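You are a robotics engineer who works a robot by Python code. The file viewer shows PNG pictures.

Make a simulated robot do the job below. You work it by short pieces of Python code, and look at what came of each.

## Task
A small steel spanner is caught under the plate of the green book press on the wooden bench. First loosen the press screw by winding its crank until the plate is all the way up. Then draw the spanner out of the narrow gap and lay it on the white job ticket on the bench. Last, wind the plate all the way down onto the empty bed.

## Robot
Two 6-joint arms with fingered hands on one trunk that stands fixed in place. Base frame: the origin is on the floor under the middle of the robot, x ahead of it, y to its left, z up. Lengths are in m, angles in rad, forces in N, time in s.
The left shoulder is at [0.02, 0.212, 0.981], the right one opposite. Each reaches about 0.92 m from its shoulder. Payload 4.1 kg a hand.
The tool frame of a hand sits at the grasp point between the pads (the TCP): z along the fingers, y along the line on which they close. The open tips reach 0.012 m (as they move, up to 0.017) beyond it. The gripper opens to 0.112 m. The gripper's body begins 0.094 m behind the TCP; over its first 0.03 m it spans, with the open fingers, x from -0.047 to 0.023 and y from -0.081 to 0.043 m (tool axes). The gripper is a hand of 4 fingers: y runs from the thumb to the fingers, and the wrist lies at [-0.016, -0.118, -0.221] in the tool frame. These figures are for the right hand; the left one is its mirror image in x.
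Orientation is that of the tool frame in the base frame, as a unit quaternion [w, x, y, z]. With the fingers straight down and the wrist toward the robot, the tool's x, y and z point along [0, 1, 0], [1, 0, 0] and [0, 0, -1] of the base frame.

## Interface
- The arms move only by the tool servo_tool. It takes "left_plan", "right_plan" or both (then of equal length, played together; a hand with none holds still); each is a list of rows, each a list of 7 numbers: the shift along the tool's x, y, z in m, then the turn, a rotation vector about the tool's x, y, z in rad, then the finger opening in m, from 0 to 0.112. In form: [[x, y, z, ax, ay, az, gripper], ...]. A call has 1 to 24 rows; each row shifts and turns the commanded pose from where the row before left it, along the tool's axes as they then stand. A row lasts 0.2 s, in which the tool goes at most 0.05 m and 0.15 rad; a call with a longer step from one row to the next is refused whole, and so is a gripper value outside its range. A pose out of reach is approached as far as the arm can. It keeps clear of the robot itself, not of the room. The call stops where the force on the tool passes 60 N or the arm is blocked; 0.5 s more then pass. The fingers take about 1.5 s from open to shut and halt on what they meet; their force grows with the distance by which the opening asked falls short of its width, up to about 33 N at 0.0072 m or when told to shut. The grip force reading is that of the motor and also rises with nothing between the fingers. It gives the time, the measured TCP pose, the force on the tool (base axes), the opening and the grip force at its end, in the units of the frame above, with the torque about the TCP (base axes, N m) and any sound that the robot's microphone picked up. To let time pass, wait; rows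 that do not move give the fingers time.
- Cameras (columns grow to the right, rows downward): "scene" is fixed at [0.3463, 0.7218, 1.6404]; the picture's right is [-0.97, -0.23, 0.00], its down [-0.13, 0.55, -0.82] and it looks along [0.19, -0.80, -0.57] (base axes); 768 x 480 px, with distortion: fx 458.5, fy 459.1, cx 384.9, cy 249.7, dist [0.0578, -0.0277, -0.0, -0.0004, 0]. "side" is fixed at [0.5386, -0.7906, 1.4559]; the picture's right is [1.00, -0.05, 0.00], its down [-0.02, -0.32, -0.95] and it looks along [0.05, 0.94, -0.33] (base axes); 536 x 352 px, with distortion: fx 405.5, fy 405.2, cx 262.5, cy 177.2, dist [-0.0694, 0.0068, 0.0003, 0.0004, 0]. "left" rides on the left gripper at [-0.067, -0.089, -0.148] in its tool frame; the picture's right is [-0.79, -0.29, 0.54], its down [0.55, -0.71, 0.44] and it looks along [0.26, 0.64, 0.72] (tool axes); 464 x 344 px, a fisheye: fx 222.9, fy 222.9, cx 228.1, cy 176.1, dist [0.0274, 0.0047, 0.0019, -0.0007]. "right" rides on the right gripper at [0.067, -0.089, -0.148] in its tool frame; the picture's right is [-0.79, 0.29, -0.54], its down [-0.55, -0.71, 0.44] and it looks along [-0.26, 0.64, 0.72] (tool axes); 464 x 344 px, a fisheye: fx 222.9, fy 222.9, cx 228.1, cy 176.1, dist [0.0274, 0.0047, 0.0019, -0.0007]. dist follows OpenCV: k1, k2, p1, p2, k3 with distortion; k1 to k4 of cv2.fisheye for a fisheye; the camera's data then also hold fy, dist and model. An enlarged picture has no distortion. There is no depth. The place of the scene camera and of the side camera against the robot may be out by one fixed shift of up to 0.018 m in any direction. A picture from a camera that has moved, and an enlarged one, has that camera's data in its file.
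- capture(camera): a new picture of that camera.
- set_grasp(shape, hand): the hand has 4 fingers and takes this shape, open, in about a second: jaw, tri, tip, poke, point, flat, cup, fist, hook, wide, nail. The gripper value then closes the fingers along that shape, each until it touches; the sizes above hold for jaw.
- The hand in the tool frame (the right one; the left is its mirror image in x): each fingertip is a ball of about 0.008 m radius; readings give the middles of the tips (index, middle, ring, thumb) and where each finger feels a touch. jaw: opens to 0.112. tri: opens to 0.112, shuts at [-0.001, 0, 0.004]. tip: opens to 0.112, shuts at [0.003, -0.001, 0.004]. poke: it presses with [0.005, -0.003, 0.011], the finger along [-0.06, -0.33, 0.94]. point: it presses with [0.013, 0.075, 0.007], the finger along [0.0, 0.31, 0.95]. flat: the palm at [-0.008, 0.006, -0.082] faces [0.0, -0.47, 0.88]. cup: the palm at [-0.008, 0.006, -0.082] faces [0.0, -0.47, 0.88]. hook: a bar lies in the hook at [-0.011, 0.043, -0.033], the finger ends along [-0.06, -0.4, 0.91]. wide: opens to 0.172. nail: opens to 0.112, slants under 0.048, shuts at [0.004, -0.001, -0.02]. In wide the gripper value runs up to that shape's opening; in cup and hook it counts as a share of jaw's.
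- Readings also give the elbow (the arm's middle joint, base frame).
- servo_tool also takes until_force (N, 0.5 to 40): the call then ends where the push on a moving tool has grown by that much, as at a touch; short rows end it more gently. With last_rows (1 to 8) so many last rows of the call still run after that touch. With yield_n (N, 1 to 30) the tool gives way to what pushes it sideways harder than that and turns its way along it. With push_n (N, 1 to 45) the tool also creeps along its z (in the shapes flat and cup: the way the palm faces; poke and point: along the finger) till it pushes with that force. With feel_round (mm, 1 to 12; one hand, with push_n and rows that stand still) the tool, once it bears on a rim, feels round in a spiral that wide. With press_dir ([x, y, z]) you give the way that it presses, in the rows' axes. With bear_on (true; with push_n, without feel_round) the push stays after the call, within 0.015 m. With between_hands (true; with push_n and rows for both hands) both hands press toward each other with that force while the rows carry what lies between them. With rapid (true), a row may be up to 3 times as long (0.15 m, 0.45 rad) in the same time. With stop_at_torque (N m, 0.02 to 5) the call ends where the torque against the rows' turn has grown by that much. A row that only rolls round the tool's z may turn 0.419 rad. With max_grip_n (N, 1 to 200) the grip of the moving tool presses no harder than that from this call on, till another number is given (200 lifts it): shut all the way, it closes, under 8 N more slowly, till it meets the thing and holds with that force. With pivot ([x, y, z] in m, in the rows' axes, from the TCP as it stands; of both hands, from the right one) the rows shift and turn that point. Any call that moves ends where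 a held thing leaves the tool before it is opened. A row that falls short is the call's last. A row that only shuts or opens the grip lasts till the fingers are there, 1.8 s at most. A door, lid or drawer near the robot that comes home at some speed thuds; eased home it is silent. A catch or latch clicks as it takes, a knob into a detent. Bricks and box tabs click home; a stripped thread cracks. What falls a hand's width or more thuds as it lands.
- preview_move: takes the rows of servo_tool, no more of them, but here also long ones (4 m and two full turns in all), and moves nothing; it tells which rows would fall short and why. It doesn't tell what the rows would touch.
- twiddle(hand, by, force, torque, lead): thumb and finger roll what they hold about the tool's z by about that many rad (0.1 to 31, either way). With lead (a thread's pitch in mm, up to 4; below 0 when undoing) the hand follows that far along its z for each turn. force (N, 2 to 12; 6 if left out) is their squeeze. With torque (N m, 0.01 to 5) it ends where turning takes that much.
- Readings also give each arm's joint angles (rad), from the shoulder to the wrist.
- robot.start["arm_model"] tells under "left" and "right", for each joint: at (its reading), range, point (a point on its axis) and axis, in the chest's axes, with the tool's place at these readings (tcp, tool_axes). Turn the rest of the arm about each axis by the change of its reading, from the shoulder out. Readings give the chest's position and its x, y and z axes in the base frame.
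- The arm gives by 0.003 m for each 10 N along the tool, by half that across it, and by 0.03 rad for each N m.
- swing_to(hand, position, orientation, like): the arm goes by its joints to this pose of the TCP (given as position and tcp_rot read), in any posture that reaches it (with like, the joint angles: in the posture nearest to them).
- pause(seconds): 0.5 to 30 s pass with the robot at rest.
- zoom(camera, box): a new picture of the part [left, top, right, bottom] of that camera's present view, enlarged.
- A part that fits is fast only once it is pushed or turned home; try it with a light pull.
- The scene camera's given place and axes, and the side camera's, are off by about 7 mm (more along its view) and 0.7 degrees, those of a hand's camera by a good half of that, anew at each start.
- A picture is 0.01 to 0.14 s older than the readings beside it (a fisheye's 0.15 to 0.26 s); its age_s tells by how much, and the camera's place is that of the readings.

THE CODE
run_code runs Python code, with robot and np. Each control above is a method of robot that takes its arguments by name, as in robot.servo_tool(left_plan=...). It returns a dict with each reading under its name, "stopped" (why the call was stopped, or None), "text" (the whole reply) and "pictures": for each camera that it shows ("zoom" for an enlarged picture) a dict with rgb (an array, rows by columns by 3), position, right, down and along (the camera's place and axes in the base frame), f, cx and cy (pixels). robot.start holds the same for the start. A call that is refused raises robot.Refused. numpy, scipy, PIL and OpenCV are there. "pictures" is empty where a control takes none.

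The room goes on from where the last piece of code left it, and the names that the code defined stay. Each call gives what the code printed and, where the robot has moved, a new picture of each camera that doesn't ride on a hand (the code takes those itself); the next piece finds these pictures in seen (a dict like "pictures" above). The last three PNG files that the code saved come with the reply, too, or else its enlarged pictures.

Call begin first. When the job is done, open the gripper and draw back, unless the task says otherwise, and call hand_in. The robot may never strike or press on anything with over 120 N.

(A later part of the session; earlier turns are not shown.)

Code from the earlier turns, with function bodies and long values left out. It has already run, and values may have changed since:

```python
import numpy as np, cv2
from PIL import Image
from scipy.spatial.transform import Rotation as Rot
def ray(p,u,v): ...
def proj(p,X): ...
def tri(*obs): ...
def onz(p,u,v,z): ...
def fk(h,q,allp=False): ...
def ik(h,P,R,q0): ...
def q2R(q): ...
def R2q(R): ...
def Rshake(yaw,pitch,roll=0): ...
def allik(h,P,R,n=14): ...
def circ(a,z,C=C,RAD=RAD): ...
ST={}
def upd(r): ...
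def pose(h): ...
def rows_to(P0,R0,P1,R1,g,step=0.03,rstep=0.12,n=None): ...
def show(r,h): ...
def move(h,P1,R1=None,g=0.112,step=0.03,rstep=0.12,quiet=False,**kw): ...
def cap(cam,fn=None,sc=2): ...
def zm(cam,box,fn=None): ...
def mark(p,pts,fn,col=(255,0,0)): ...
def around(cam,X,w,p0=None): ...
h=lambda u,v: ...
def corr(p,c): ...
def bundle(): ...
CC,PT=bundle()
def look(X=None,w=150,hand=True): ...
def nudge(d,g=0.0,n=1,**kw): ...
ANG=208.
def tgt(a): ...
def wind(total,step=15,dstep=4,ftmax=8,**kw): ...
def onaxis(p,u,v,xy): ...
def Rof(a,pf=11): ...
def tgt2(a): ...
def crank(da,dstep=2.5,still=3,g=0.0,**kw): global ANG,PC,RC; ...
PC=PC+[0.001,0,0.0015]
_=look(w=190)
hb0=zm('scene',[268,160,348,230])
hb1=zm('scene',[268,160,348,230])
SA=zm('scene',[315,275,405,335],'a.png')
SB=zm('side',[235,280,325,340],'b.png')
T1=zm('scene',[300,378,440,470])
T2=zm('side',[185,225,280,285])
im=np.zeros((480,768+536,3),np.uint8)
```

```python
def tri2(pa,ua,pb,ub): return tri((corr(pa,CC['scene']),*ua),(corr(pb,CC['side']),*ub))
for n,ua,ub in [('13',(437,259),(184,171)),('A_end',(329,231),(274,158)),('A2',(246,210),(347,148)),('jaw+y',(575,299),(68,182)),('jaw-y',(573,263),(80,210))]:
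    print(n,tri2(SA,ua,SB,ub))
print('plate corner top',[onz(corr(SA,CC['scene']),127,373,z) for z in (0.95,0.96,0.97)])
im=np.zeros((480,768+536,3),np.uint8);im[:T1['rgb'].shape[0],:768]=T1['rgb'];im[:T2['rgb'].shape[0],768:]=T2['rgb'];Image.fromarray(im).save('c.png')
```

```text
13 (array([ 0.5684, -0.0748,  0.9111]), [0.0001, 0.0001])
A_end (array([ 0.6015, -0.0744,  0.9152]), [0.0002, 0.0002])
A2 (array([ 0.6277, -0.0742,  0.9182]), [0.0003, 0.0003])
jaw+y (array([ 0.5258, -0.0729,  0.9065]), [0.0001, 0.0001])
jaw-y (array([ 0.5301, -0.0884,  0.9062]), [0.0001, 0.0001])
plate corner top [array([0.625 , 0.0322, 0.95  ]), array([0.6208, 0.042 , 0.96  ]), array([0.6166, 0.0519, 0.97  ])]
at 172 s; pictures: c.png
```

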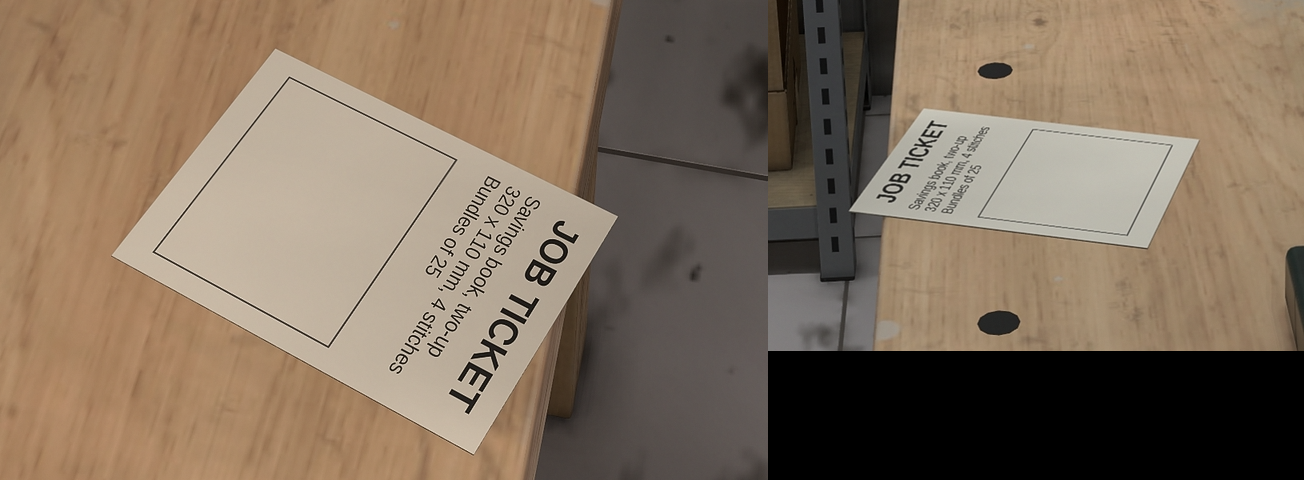

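```python
TK=[]
for ua,ub in [((276,49),(1147-768,247)),((617,215),(850-768,211)),((473,454),(925-768,108)),((112,256),(1199-768,139))]:
    x=tri2(T1,ua,T2,ub);print(x);TK.append(x[0])
TK=np.array(TK);print(TK.mean(0),np.linalg.norm(TK[0]-TK[1]),np.linalg.norm(TK[1]-TK[2]),np.degrees(np.arctan2(*(TK[0]-TK[1]+TK[3]-TK[2])[[1,0]])))
def Rdown(yaw,tilt=0):
    # yaw 0: tool x=+X, y=-Y, z=-Z ; tilt: about base Y
    R0=np.diag([1.,-1,-1])
    return Rot.from_euler('z',yaw,degrees=True).as_matrix()@Rot.from_euler('y',tilt,degrees=True).as_matrix()@R0
ql=np.array(ST['left_joint angles'])
Pl,Rl=pose('left')
q=ql
way=[(np.array([0.42,0.12,1.10]),Rdown(45,0)),(np.array([0.50,-0.07,1.0]),Rdown(0,-7)),(np.array([0.572,-0.0745,0.912]),Rdown(0,-7)),(np.array([0.45,-0.0745,0.92]),Rdown(0,-7)),(np.array([0.45,0.1,0.98]),Rdown(0,0)),(np.array([0.48,0.25,0.89]),Rdown(-15,0))]
for P,R in way:
    q,e=ik('left',P,R,q);pts=fk('left',q,True)[2];print(P,q.round(2),round(e,4),'elbow',pts[3],'wrist',pts[5])
print(fk('right',np.array(ST['right_joint angles']),True)[2])
```

```text
(array([0.5453, 0.1357, 0.8833]), [0.0001, 0.0001])
(array([0.4048, 0.1757, 0.8829]), [0.0001, 0.0001])
(array([0.4337, 0.2763, 0.8831]), [0.0001, 0.0001])
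(array([0.5743, 0.2358, 0.8833]), [0.0003, 0.0003])
[0.4895 0.2059 0.8832] 0.14608357197166286 0.10466904986671083 -15.980386507446635
[0.42 0.12 1.1 ] [-0.51  0.07  0.    1.82 -0.14  0.8  -0.28] 0.0 elbow [0.0732 0.3096 1.3366] wrist [0.3481 0.2153 1.3213]
[ 0.5  -0.07  1.  ] [-0.58  0.67  0.    1.33  0.25  0.9  -1.18] 0.0 elbow [0.2357 0.1704 1.2819] wrist [0.4895 0.0482 1.2217]
[ 0.572  -0.0745  0.912 ] [-0.47  0.92  0.    1.11  0.28  0.9  -1.31] 0.0 elbow [0.3029 0.1419 1.2132] wrist [0.5615 0.0437 1.1337]
[ 0.45   -0.0745  0.92  ] [-0.6   0.64  0.    1.68  0.34  0.59 -1.3 ] 0.0 elbow [0.2284 0.1732 1.2873] wrist [0.4395 0.0437 1.1417]
[0.45 0.1  0.98] [-0.29  0.44  0.    1.6   0.33  1.05 -1.44] 0.0 elbow [0.2021 0.2715 1.3004] wrist [0.4666 0.2182 1.2013]
[0.48 0.25 0.89] [ 0.07  0.64  0.    1.38  0.27  1.32 -1.96] 0.0 elbow [0.2693 0.3225 1.2347] wrist [0.5267 0.3599 1.1113]
[[ 0.0192 -0.1568  0.8283]
 [ 0.0192 -0.2121  0.9797]
 [ 0.0715 -0.2366  1.0753]
 [ 0.225  -0.2822  1.284 ]
 [ 0.3167 -0.2751  1.3147]
 [ 0.4964 -0.2139  1.2487]
 [ 0.5645 -0.2242  1.2369]]
at 172 s; pictures: none, as the robot has not moved
```

```python
r=upd(robot.set_grasp(shape='tri',hand='left'))
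r=move('left',[0.42,0.12,1.10],Rdown(45,0),g=0.04)
r=move('left',[0.50,-0.07,0.98],Rdown(0,-7),g=0.04)
print(r['left_fingertips'],r['left_joint angles'],r['right_ft_force'])
L1=cap('left','l.png')
```

```text
t 175.4 stop None P [0.422, 0.1201, 1.1003] F [-0.3, -0.2, 0.1] M [0.0, -0.04, 0.01] gap 0.0389 gf 0.0
t 177.5 stop None P [0.4967, -0.0704, 0.9811] F [-0.9, -1.5, 0.3] M [0.01, 0.02, 0.03] gap 0.0389 gf 0.1
[[-0.0089, 0.0285, 0.0036], [0.0115, 0.0279, 0.0045], [0.0269, -0.0206, -0.0453], [-0.0001, -0.0288, 0.0027]] [-0.578, 0.67, 0.0, 1.398, 0.26, 0.838, -1.208] [-0.4, 2.9, 0.1]
at 177 s; pictures: scene, side, l.png
```

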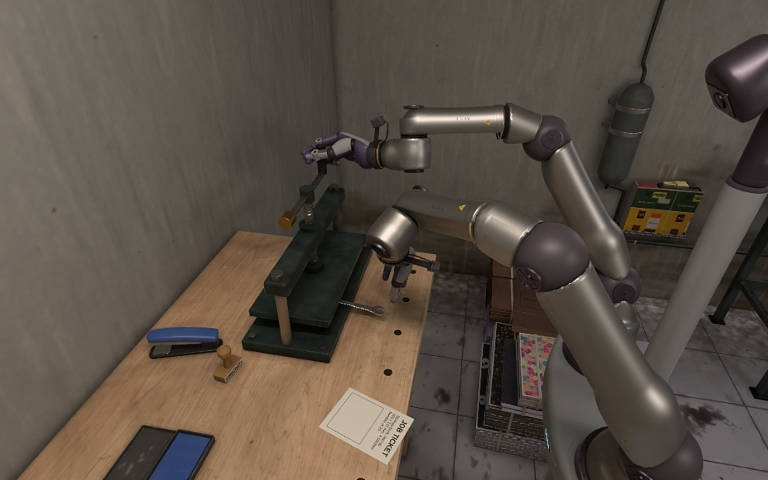

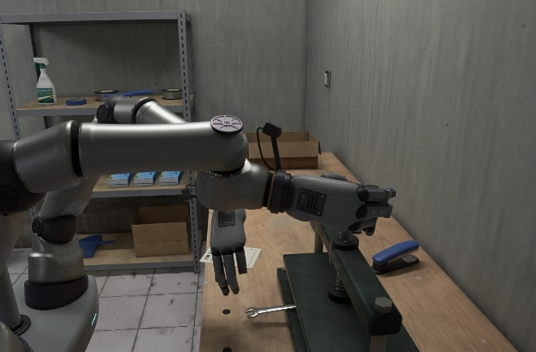

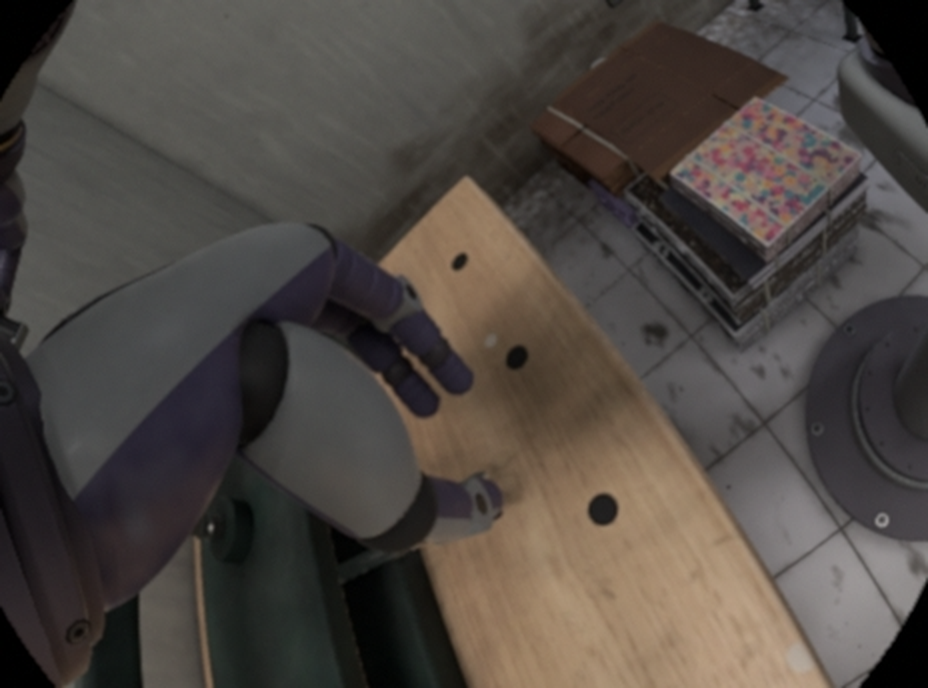

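```python
RS=Rdown(0,-7)
def goto(h,P,R,g,tol=0.0015,**kw):
    r=move(h,P,R,g=g,quiet=True,**kw)
    for i in range(2):
        if r['stopped'] or np.linalg.norm(pose(h)[0]-P)<tol:break
        r=move(h,P,R,g=g,quiet=True,**kw)
    show(r,h);return r
r=goto('left',np.array([0.571,-0.0745,0.94]),RS,0.036,step=0.015)
def lookL(w=90,X=None):
    P,R=pose('left');tips=P+np.array(ST['left_fingertips'])@R.T
    X=P if X is None else X
    a=around('scene',X,w*1.3);b=around('side',X,w)
    mark(corr(a,CC['scene']),tips,'a.png');mark(corr(b,CC['side']),tips,'b.png')
    c=zm('left',[150,150,310,310]);mark(c,tips,'l.png')
    print(tips)
    return a,b,c
a,b,c=lookL()
```

```text
t 179.0 stop None P [0.5718, -0.0738, 0.9397] F [0.4, 0.0, -0.2] M [0.02, 0.05, -0.04] gap 0.0352 gf 0.0
[[ 0.564  -0.0994  0.9349]
 [ 0.5833 -0.1     0.9373]
 [ 0.5928 -0.0531  0.988 ]
 [ 0.5723 -0.0482  0.9373]]
at 179 s; pictures: scene, side, a.png, b.png, l.png
```

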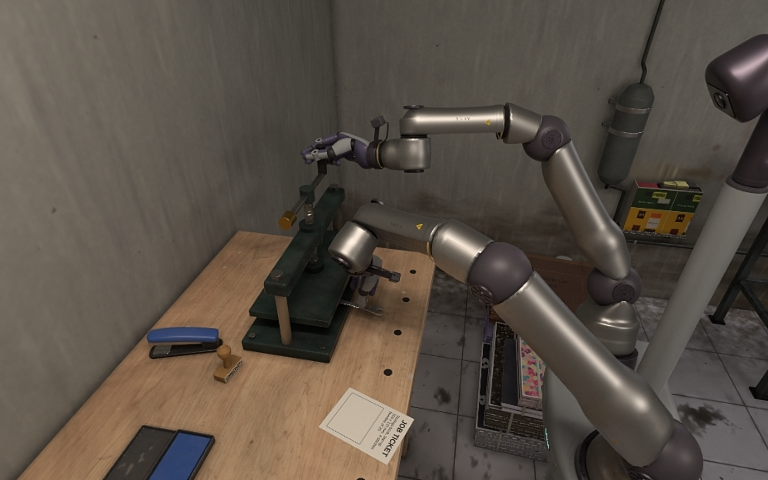

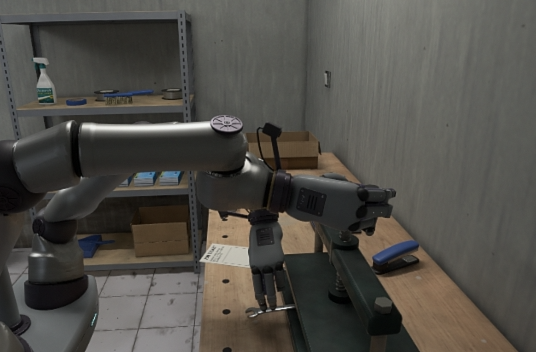

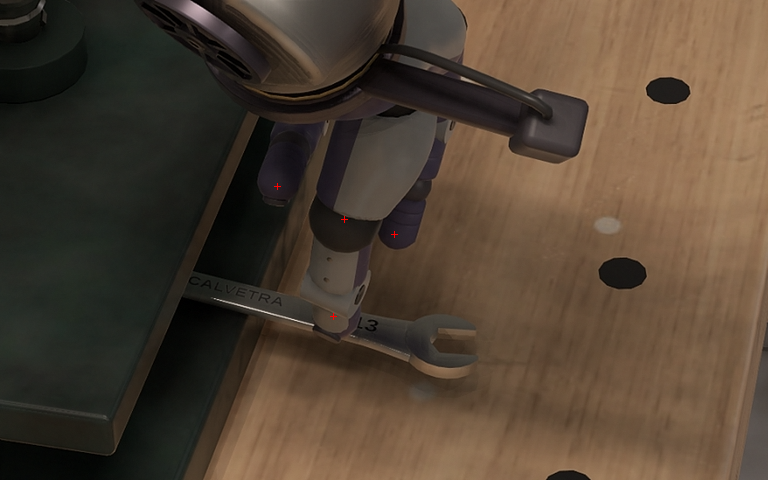

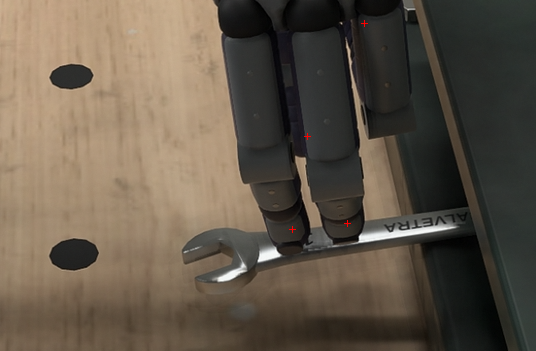

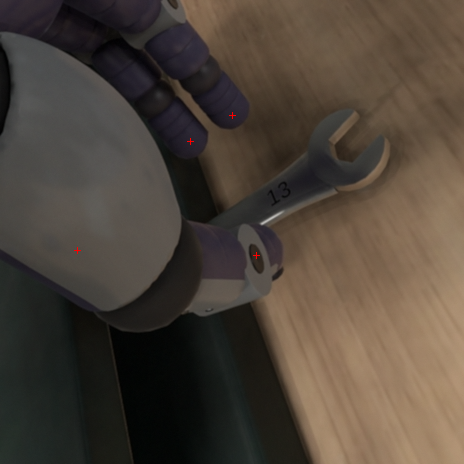

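```python
print(tri((corr(SA,CC['scene']),437,259),(corr(SB,CC['side']),184,171),(corr(c,CC['left']),279,195)), onz(c,279,195,0.911),onz(corr(c,CC['left']),279,195,0.911))
r=goto('left',np.array([0.577,-0.0742,0.9115]),RS,0.036,step=0.01,until_force=3)
a,b,c=lookL()
```

```text
(array([ 0.5685, -0.0736,  0.9107]), [0.0012, 0.0005, 0.0012]) [ 0.5704 -0.075   0.911 ] [ 0.5683 -0.0721  0.911 ]
t 180.5 stop None P [0.5774, -0.0742, 0.9123] F [-0.3, 0.6, 0.5] M [0.03, 0.01, -0.04] gap 0.0352 gf 0.2
[[ 0.5697 -0.0998  0.9077]
 [ 0.5889 -0.1004  0.9098]
 [ 0.5987 -0.0534  0.9604]
 [ 0.5778 -0.0486  0.9098]]
at 180 s; pictures: scene, side, a.png, b.png, l.png
```

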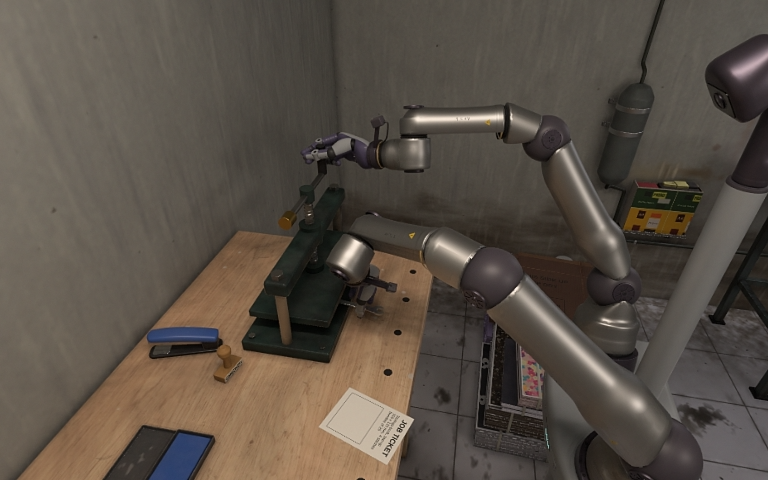

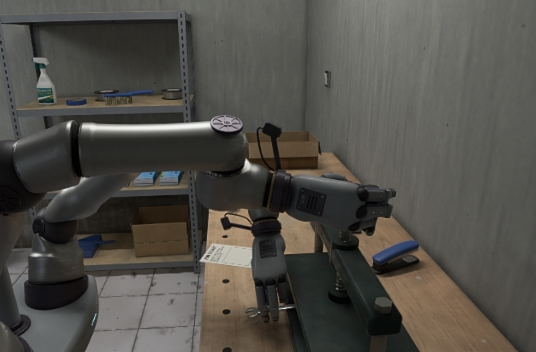

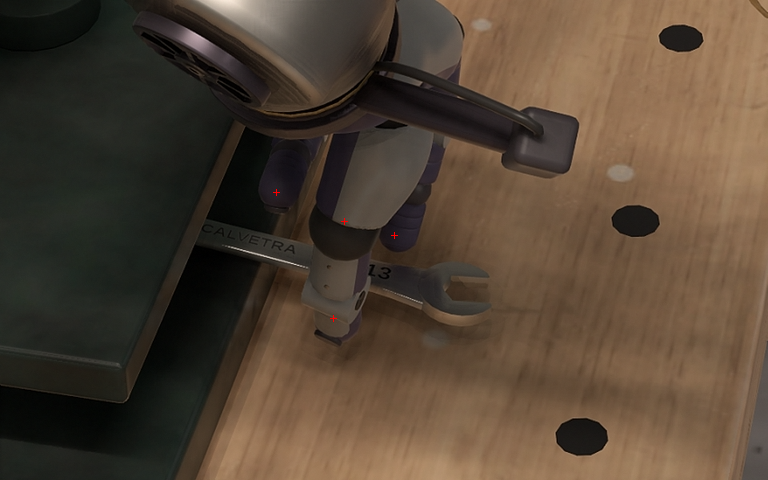

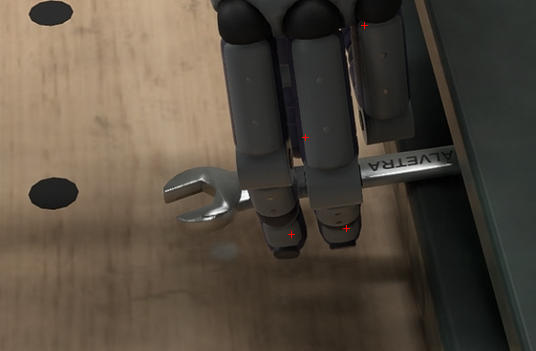

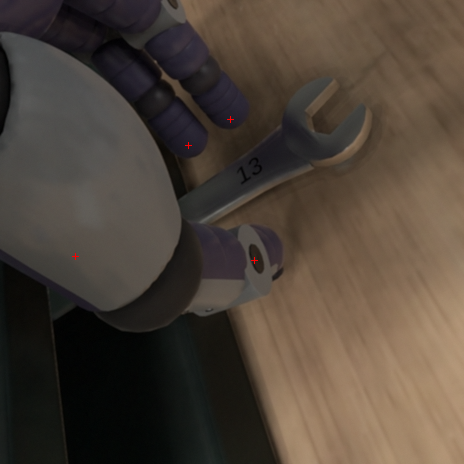

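```python
r=upd(robot.servo_tool(left_plan=[[0,0,0,0,0,0,0.02]],max_grip_n=7))
r=upd(robot.servo_tool(left_plan=[[0,0,0,0,0,0,0.0]]*4,max_grip_n=7));show(r,'left');print(r['left_fingertips'],r.get('left_touch'),r.get('left_mean force'))
r=upd(robot.servo_tool(left_plan=[[0,0,0,0,0,0,0.0]]*4,max_grip_n=14));show(r,'left');print(r['left_fingertips'],r.get('left_touch'),r.get('left_mean force'))
a,b,c=lookL()
```

```text
t 183.8 stop None P [0.5766, -0.0747, 0.9139] F [-1.4, -0.8, 4.3] M [-0.01, -0.07, 0.0] gap 0.0002 gf 7.8
[[-0.005, 0.0026, 0.0045], [0.011, 0.0043, 0.0039], [0.0271, -0.0243, -0.0554], [0.0, -0.0093, 0.0031]] [None, [0.0112, 0.0041, 0.0095], None, [0.002, -0.008, 0.0091]] [-0.59, 0.12, 1.8]
t 184.8 stop None P [0.5765, -0.0747, 0.9141] F [-1.9, 0.3, 3.9] M [-0.01, -0.02, -0.01] gap 0.0002 gf 14.3
[[-0.0057, 0.0024, 0.0039], [0.011, 0.0043, 0.0039], [0.0281, -0.0243, -0.0618], [0.0, -0.0093, 0.0031]] [None, [0.0103, 0.0035, 0.0117], None, [0.002, -0.0067, 0.0098]] [-1.95, -0.2, 3.71]
[[ 0.5713 -0.0771  0.9096]
 [ 0.5879 -0.079   0.9116]
 [ 0.597  -0.0501  0.9787]
 [ 0.5769 -0.0654  0.911 ]]
at 185 s; pictures: scene, side, a.png, b.png, l.png
```

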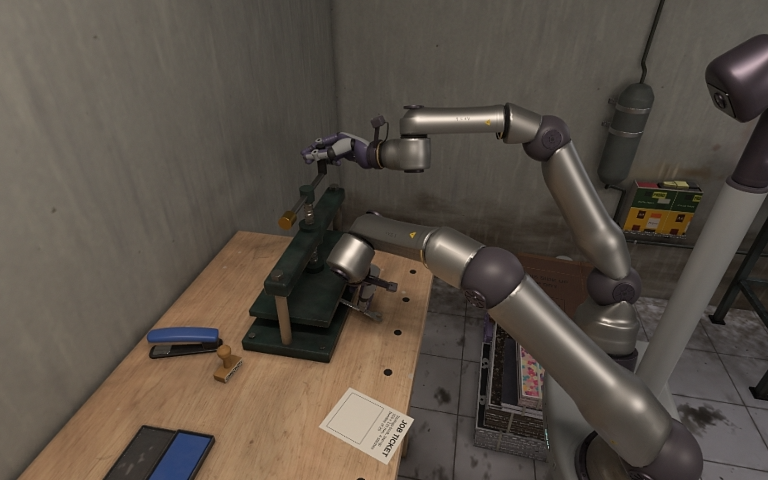

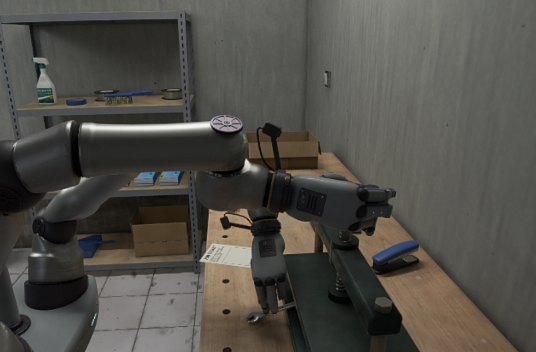

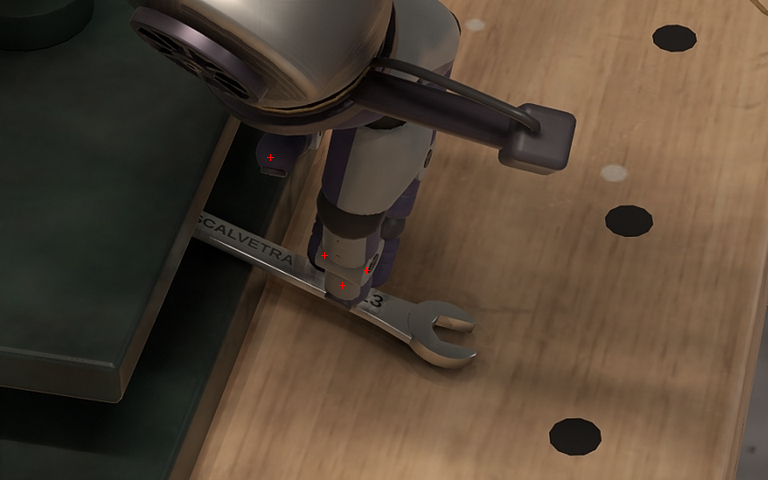

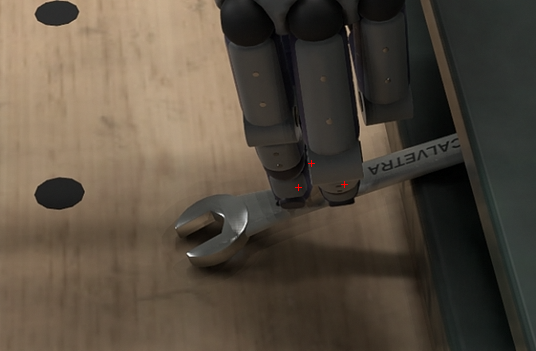

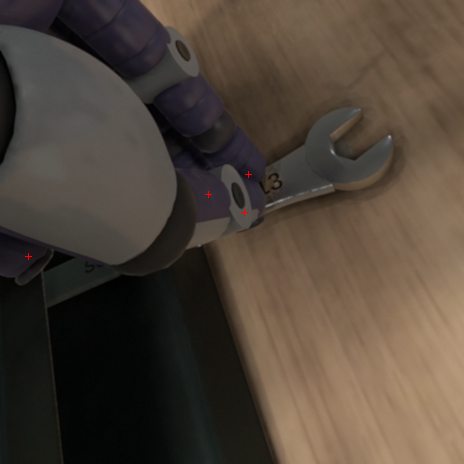

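```python
print('head now',tri2(a,(476,354),b,(176,231)),tri2(a,(475,325),b,(190,255)))
P,R=pose('left')
for i in range(4):
    r=upd(robot.servo_tool(left_plan=[[*map(float,R.T@np.array([0,0,0.001])),0,0,0,0.0]]*5,max_grip_n=7));show(r,'left')
r=upd(robot.servo_tool(left_plan=[[0,0,0,0,0,0,0.036]]))
a,b,c=lookL()
```

```text
head now (array([ 0.5276, -0.0686,  0.8859]), [0.0001, 0.0001]) (array([ 0.532 , -0.0828,  0.8865]), [0.0004, 0.0004])
t 186.3 stop None P [0.5754, -0.0758, 0.9182] F [-0.2, -0.2, -0.6] M [-0.01, -0.03, 0.03] gap 0.0002 gf 3.4
t 187.8 stop None P [0.5779, -0.0755, 0.9218] F [-0.7, 0.1, 0.3] M [0.01, 0.04, 0.03] gap 0.0002 gf 6.6
t 189.1 stop None P [0.5774, -0.0749, 0.9273] F [-0.1, -0.3, 0.4] M [0.0, 0.0, 0.01] gap 0.0002 gf 7.1
t 190.5 stop None P [0.5772, -0.0767, 0.9319] F [0.5, -0.2, 0.0] M [-0.01, 0.01, -0.01] gap 0.0002 gf 6.4
[[ 0.5693 -0.1021  0.9272]
 [ 0.5889 -0.1016  0.9284]
 [ 0.5989 -0.0548  0.9793]
 [ 0.5771 -0.0501  0.9288]]
at 192 s; pictures: scene, side, a.png, b.png, l.png
```

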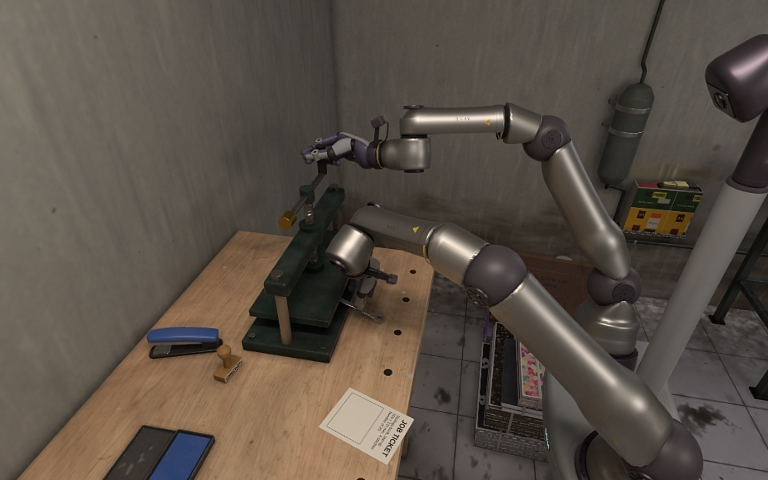

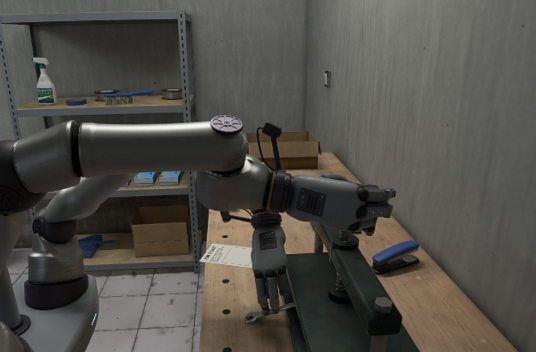

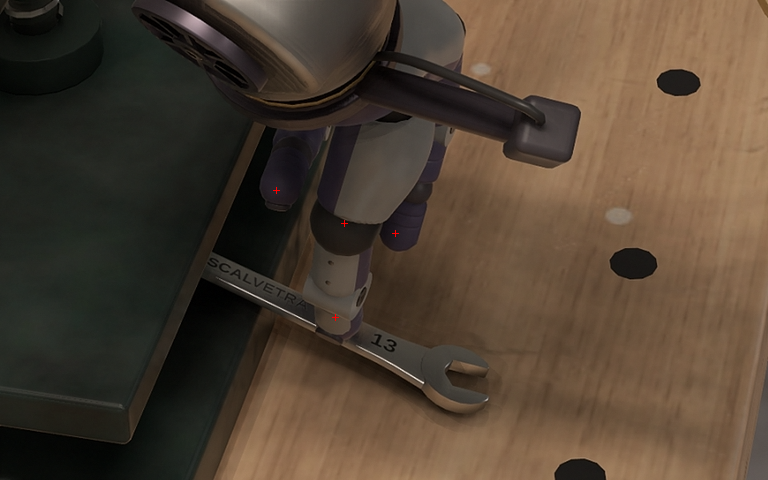

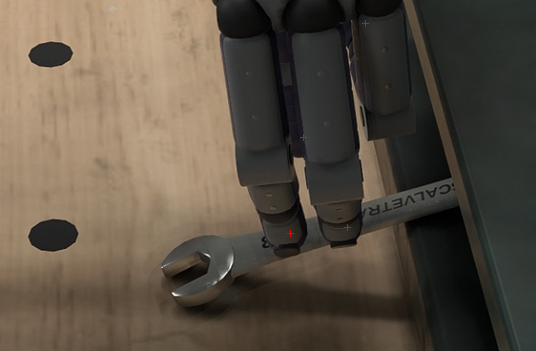

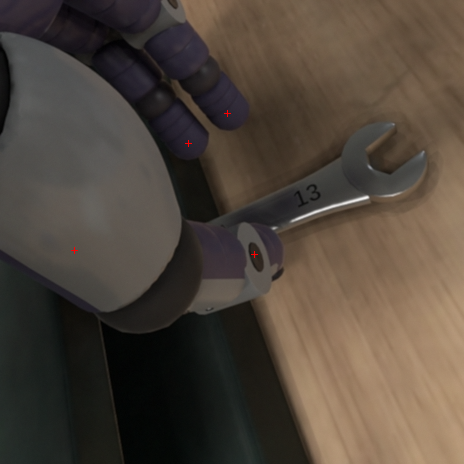

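```python
def tri3(ua=None,ub=None,uc=None):
    o=[]
    if ua:o.append((corr(a,CC['scene']),*ua))
    if ub:o.append((corr(b,CC['side']),*ub))
    if uc:o.append((c,*uc))
    return tri(*o)
print('jaw+',tri3((489,398),(162,268)),tri3((489,398),(162,268),(425,153)))
print('jaw-',tri3((488,365),(173,292)),tri3((488,365),(173,292),(394,125)))
print('S',tri3((214,262),(449,187)));print('V',tri3((256,282),(407,200)))
print('13',tri3((384,343),None,(307,196)),onaxis(corr(a,CC['scene']),384,343,[0.567,-0.073]))
print('holes',tri2(a,(633,263),b,(53,235)),tri2(a,(580,474),b,(51,54)))
# move hand out of the way for a clean look
r=goto('left',np.array([0.50,-0.0745,0.99]),Rdown(0,-20),0.036,step=0.015)
SA2=zm('scene',[315,275,405,335],'a.png');SB2=zm('side',[235,280,325,340],'b.png')
```

```text
jaw+ (array([ 0.5246, -0.0669,  0.8867]), [0.0001, 0.0001]) (array([ 0.5243, -0.0666,  0.8865]), [0.0003, 0.0004, 0.0006])
jaw- (array([ 0.5286, -0.0822,  0.8883]), [0.0, 0.0]) (array([ 0.5282, -0.0817,  0.888 ]), [0.0007, 0.0004, 0.0009])
S (array([ 0.6293, -0.0739,  0.9233]), [0.0014, 0.0014])
V (array([ 0.6138, -0.0733,  0.9177]), [0.0008, 0.0008])
13 (array([ 0.5649, -0.0702,  0.9015]), [0.0002, 0.0002]) [ 0.566  -0.0733  0.8987]
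holes (array([ 0.4838, -0.1038,  0.9302]), [0.0041, 0.0041]) (array([0.4792, 0.006 , 0.9298]), [0.004, 0.004])
t 194.4 stop None P [0.501, -0.0755, 0.9894] F [0.0, 0.0, -0.2] M [0.0, -0.01, -0.01] gap 0.0346 gf 0.0
at 194 s; pictures: scene, side, a.png, b.png
```

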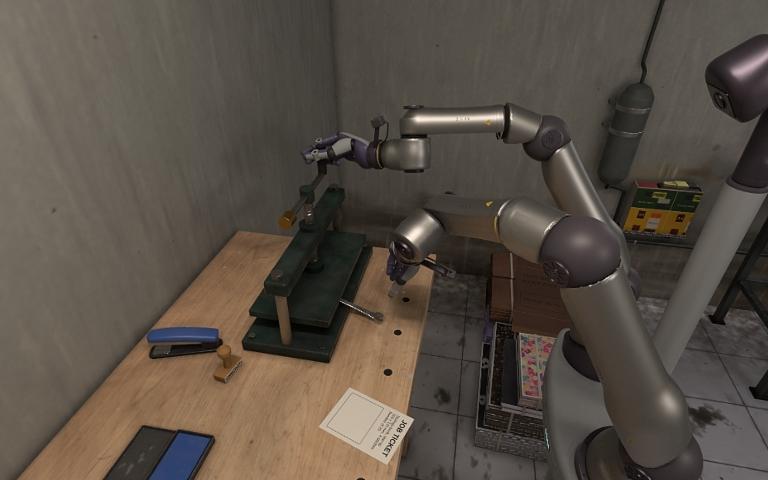

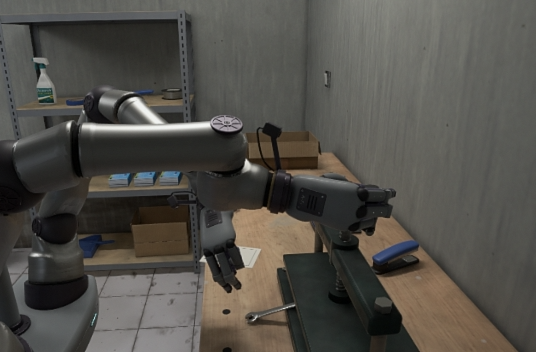

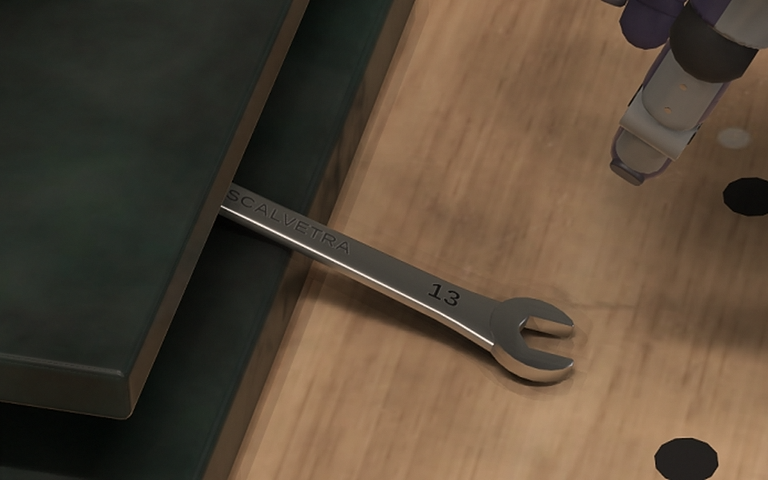

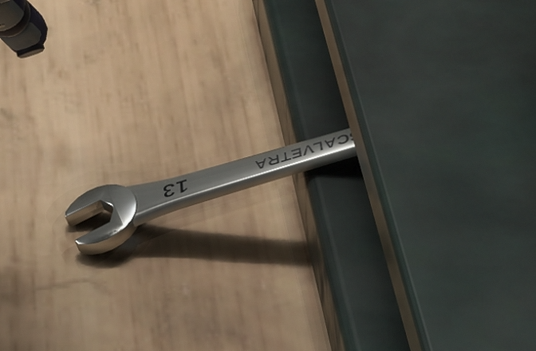

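```python
pts=[]
for n,ua,ub in [('13',(444,294),(176,189)),('A_end',(342,246),(262,163)),('V',(290,222),(303,151)),('C',(248,203),(339,141))]:
    x=tri2(SA2,ua,SB2,ub);print(n,x);pts.append(x[0])
pts=np.array(pts);ky=np.polyfit(pts[:,0],pts[:,1],1);kz=np.polyfit(pts[:,0],pts[:,2],1);print(np.degrees(np.arctan([ky[0],kz[0]])))
ca,cb=corr(SA2,CC['scene']),corr(SB2,CC['side'])
for z in (0.905,0.91,0.915): print(z,'bed top edge',onz(ca,288,262,z),onz(cb,296,185,z))
for z in (0.878,0.883): print(z,'bed bottom edge',onz(ca,310,268,z),onz(cb,305,238,z))
print(ST['left_joint angles'])
```

```text
13 (array([ 0.5655, -0.0715,  0.9008]), [0.0, 0.0])
A_end (array([ 0.5971, -0.0726,  0.9118]), [0.0001, 0.0001])
V (array([ 0.6127, -0.0732,  0.9171]), [0.0007, 0.0007])
C (array([ 0.6258, -0.0737,  0.9213]), [0.0007, 0.0007])
[-2.0865 18.8355]
0.905 bed top edge [ 0.6132 -0.0691  0.905 ] [ 0.6092 -0.0771  0.905 ]
0.91 bed top edge [ 0.6113 -0.0638  0.91  ] [ 0.6085 -0.0835  0.91  ]
0.915 bed top edge [ 0.6095 -0.0585  0.915 ] [ 0.6077 -0.09    0.915 ]
0.878 bed bottom edge [ 0.6159 -0.0968  0.878 ] [ 0.6134 -0.0728  0.878 ]
0.883 bed bottom edge [ 0.6141 -0.0915  0.883 ] [ 0.6127 -0.079   0.883 ]
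[-0.641, 0.574, 0.0, 1.616, 0.154, 0.536, -1.213]
at 194 s; pictures: none, as the robot has not moved
```

```python
RS=Rdown(-2,-19);G=np.array([0.5826,-0.0721,0.9021])
r=goto('left',G-0.045*RS[:,2],RS,0.032,step=0.015)
print(np.degrees(Rot.from_matrix(pose('left')[1]@RS.T).as_rotvec()))
r=goto('left',G,RS,0.032,step=0.01,until_force=3)
a,b,c=lookL()
```

```text
t 196.0 stop None P [0.5685, -0.0706, 0.9455] F [0.1, -0.2, 0.0] M [0.02, -0.01, 0.03] gap 0.0319 gf 0.0
[ 0.0183 -0.1134 -0.2041]
t 199.0 stop None P [0.5822, -0.0735, 0.9023] F [-0.9, -0.4, -0.8] M [0.01, -0.01, 0.01] gap 0.0319 gf 0.0
[[ 0.5744 -0.0982  0.896 ]
 [ 0.5931 -0.0982  0.9016]
 [ 0.594  -0.0514  0.9538]
 [ 0.5838 -0.0479  0.8994]]
at 199 s; pictures: scene, side, a.png, b.png, l.png
```

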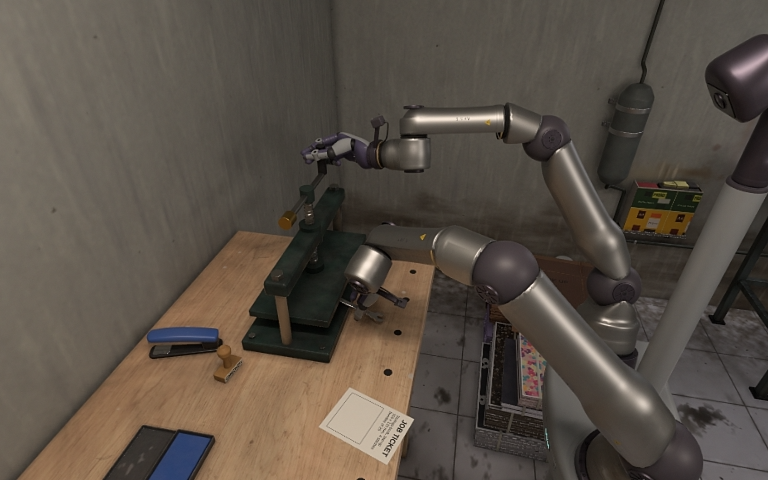

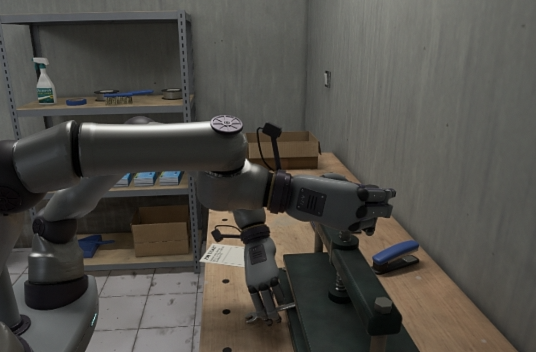

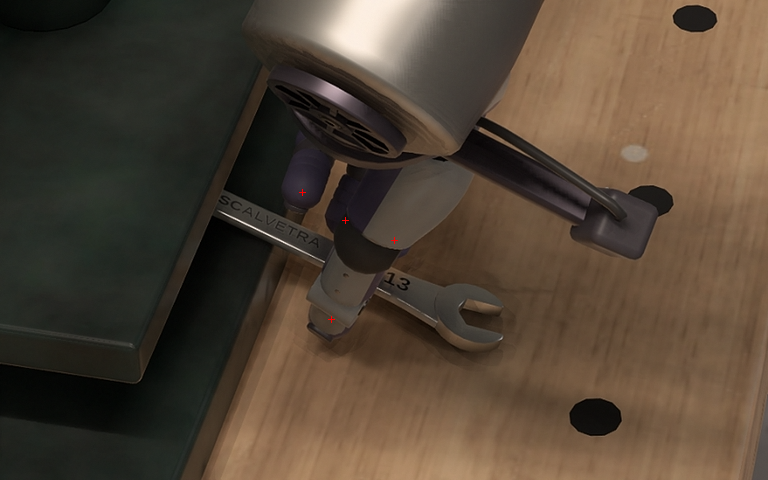

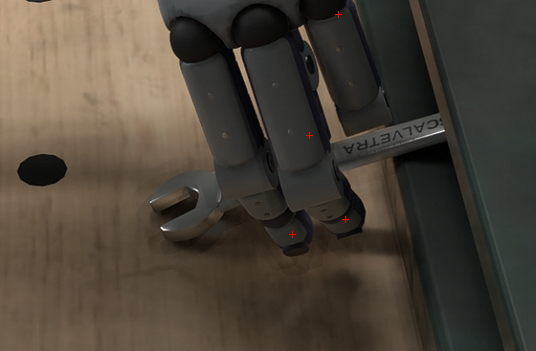

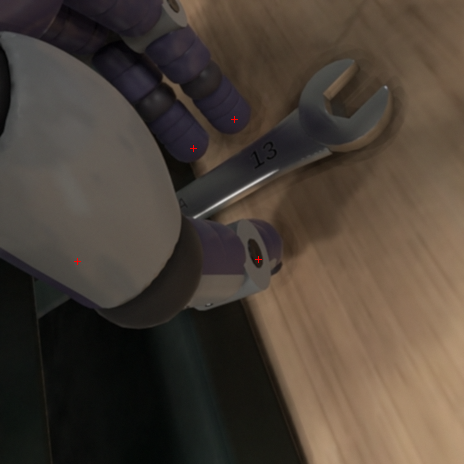

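```python
for g in (0.022,0.018,0.0145,0.011,0.0075,0.004):
    r=upd(robot.servo_tool(left_plan=[[0,0,0,0,0,0,g]]*3,max_grip_n=7))
    print(g,r['left_finger_gap'],r['left_gripper_force'],r.get('left_mean force'),[r['left_fingertips'][i] for i in (0,1,3)],r.get('left_touch'))
    if r['left_gripper_force']>3:break
a,b,c=lookL()
```

```text
0.022 0.0235 0.2 [0.07, -0.07, 0.08] [[-0.0079, 0.0187, 0.0039], [0.0106, 0.0188, 0.0039], [0.0004, -0.02, 0.0032]] None
0.018 0.0178 0.0 [-0.15, 0.11, -0.1] [[-0.0068, 0.0168, 0.0048], [0.0107, 0.0164, 0.0051], [0.0002, -0.018, 0.0028]] None
0.0145 0.0171 0.1 [-0.06, 0.03, 0.38] [[-0.0077, 0.0148, 0.0043], [0.0105, 0.0157, 0.0034], [-0.0001, -0.0158, 0.0029]] None
0.011 0.0098 4.0 [-0.04, -0.14, 0.04] [[-0.0072, 0.0087, 0.0039], [0.011, 0.0086, 0.0031], [-0.0014, -0.0076, 0.0009]] [[-0.0069, 0.0041, -0.0036], None, None, None]
[[ 0.5764 -0.082   0.8961]
 [ 0.5933 -0.0824  0.9027]
 [ 0.5896 -0.0489  0.9665]
 [ 0.5814 -0.0659  0.9008]]
at 204 s; pictures: scene, side, a.png, b.png, l.png
```

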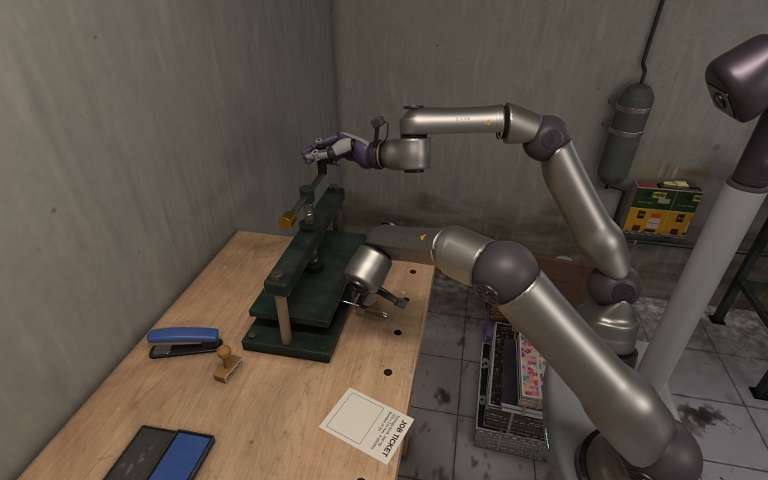

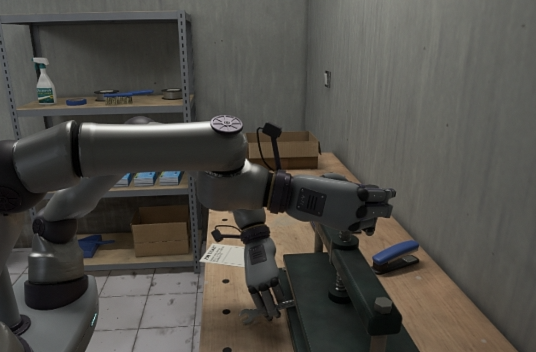

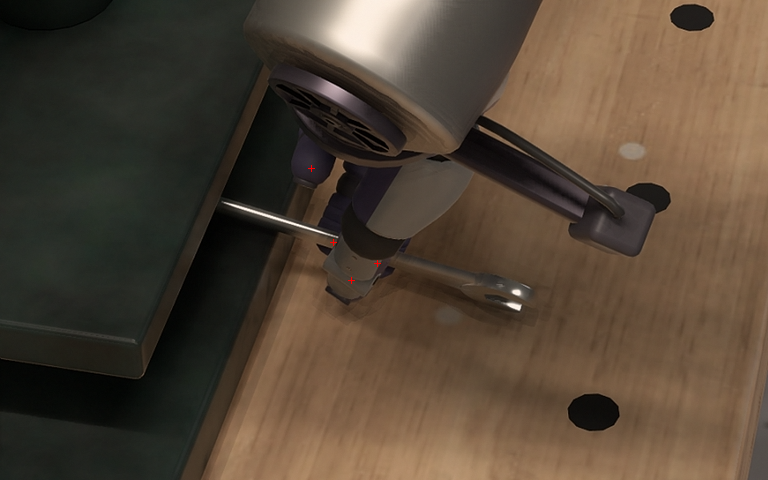

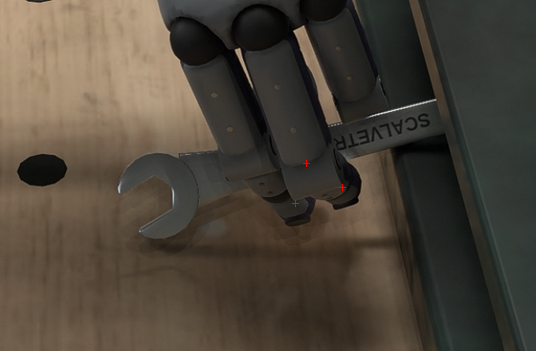

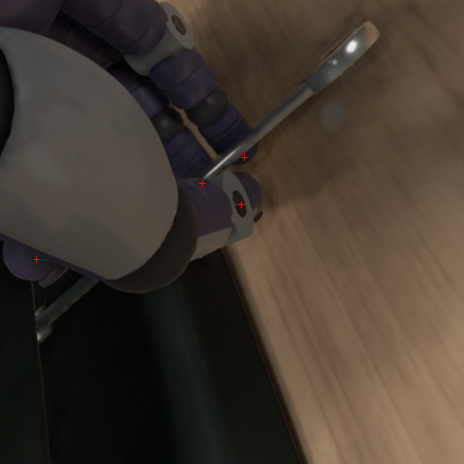

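```python
r=upd(robot.pause(seconds=0.5));print(r['left_finger_gap'],r['left_gripper_force'],r.get('left_mean force'),[r['left_fingertips'][i] for i in (0,1,3)],r.get('left_touch'))
for m in (7,12):
    r=upd(robot.servo_tool(left_plan=[[0,0,0,0,0,0,0.0]]*4,max_grip_n=m))
    print(m,r['left_finger_gap'],r['left_gripper_force'],r.get('left_mean force'),[r['left_fingertips'][i] for i in (0,1,3)],r.get('left_touch'))
a,b,c=lookL()
```

```text
0.0103 0.0 [-0.39, 0.35, -0.46] [[-0.0066, 0.0119, 0.0043], [0.0112, 0.0121, 0.0039], [-0.0008, -0.0106, 0.0016]] [None, None, None, [-0.0001, -0.0065, -0.0069]]
7 0.0026 7.3 [-0.13, -0.08, 0.2] [[-0.0073, 0.0065, 0.0039], [0.0103, 0.0061, 0.0034], [-0.0002, -0.005, 0.0024]] [[-0.006, 0.0028, -0.0023], [0.0113, 0.0017, -0.0025], None, [0.0002, 0.0006, -0.0029]]
12 0.001 11.7 [-0.14, 0.0, 0.03] [[-0.0067, 0.0054, 0.0032], [0.0105, 0.0052, 0.0031], [-0.001, -0.0029, 0.0012]] [None, [0.0082, 0.002, -0.0015], None, [-0.0004, 0.0013, -0.0007]]
[[ 0.5767 -0.0788  0.8969]
 [ 0.593  -0.079   0.9026]
 [ 0.5889 -0.0495  0.9707]
 [ 0.5817 -0.0706  0.9006]]
at 207 s; pictures: scene, side, a.png, b.png, l.png
```

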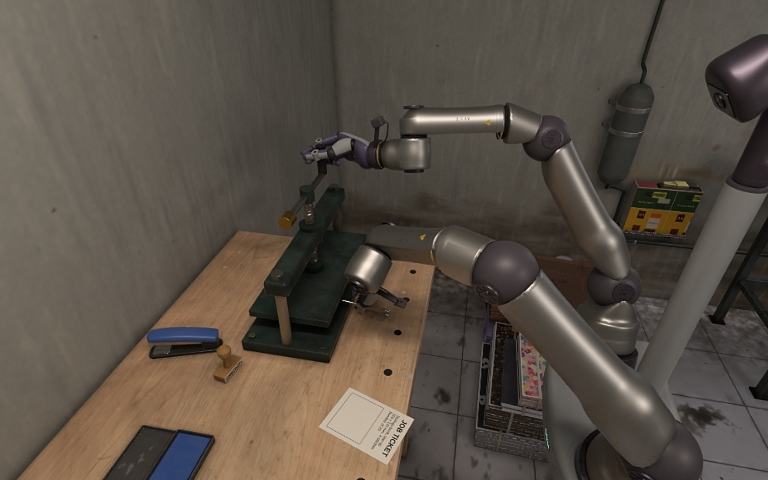

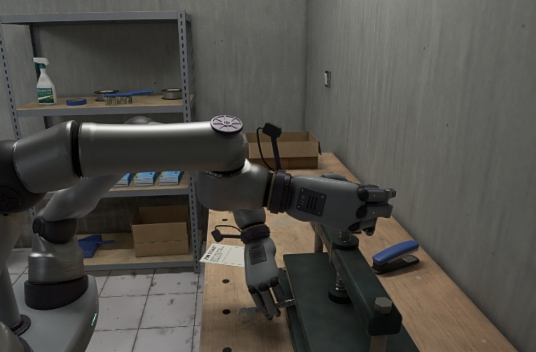

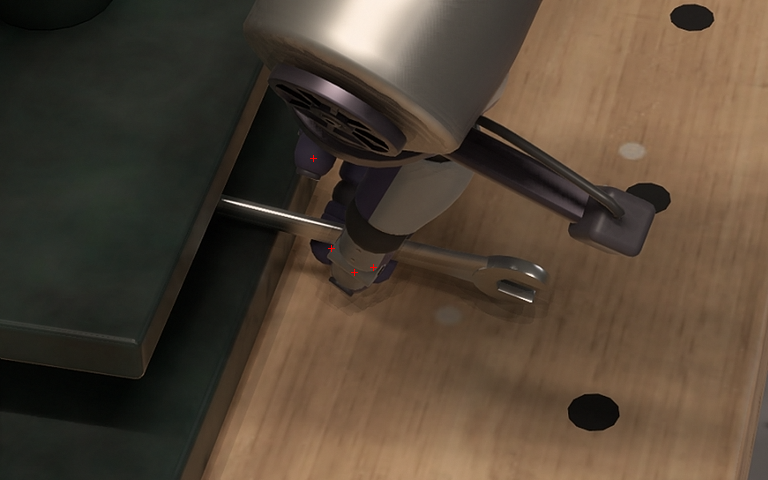

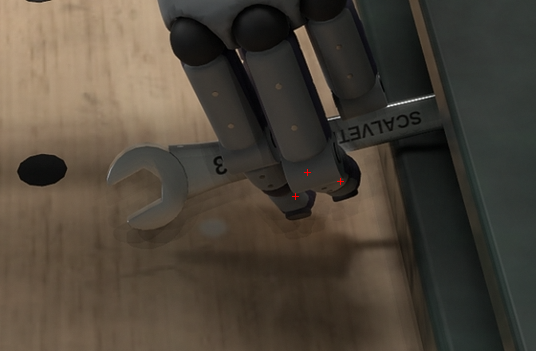

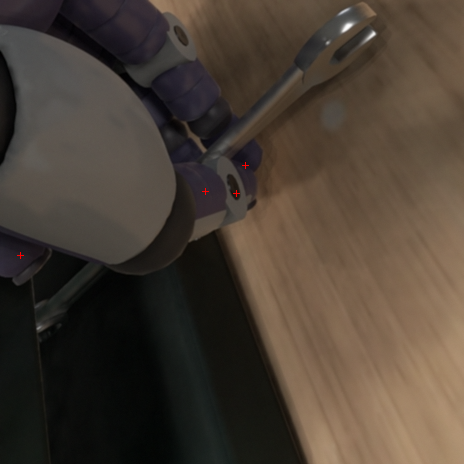

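```python
print('upper jaw',tri3((547,277),(108,180)),tri3((547,277),(108,180),(372,8)))
print('lower jaw',tri3((535,298),(128,220)),tri3((535,298),(128,220),(375,33)))
print('neck top',tri3((487,259),(180,147)),tri3((487,259),(180,147),(300,66)))
ca,cb=corr(a,CC['scene']),corr(b,CC['side'])
def ony(p,u,v,y):
    o,d=ray(p,u,v);return (o+d*(y-o[1])/d[1]).round(4)
for y in (-0.072,-0.075,-0.078):
    print(y,'top edge',ony(ca,240,203,y),ony(cb,420,99,y),'bottom',ony(cb,400,139,y),'ring',ony(c,55,315,y))
d=zm('left',[120,230,200,310],'l.png')
```

```text
upper jaw (array([ 0.5103, -0.079 ,  0.9067]), [0.0005, 0.0005]) (array([ 0.5093, -0.0785,  0.9061]), [0.0016, 0.0004, 0.002])
lower jaw (array([ 0.5163, -0.0827,  0.8919]), [0.0003, 0.0003]) (array([ 0.516 , -0.0826,  0.8917]), [0.0002, 0.0006, 0.0006])
neck top (array([ 0.5339, -0.0739,  0.9153]), [0.0018, 0.0018]) (array([ 0.5328, -0.0745,  0.9149]), [0.0006, 0.003, 0.0025])
-0.072 top edge [ 0.6251 -0.072   0.9236] [ 0.622  -0.072   0.9313] bottom [ 0.6151 -0.072   0.9145] ring [ 0.6669 -0.072   0.9248]
-0.075 top edge [ 0.6262 -0.075   0.9208] [ 0.6216 -0.075   0.9335] bottom [ 0.6147 -0.075   0.9168] ring [ 0.6733 -0.075   0.9217]
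-0.078 top edge [ 0.6273 -0.078   0.9181] [ 0.6212 -0.078   0.9357] bottom [ 0.6143 -0.078   0.9191] ring [ 0.6796 -0.078   0.9185]
at 207 s; pictures: l.png
```

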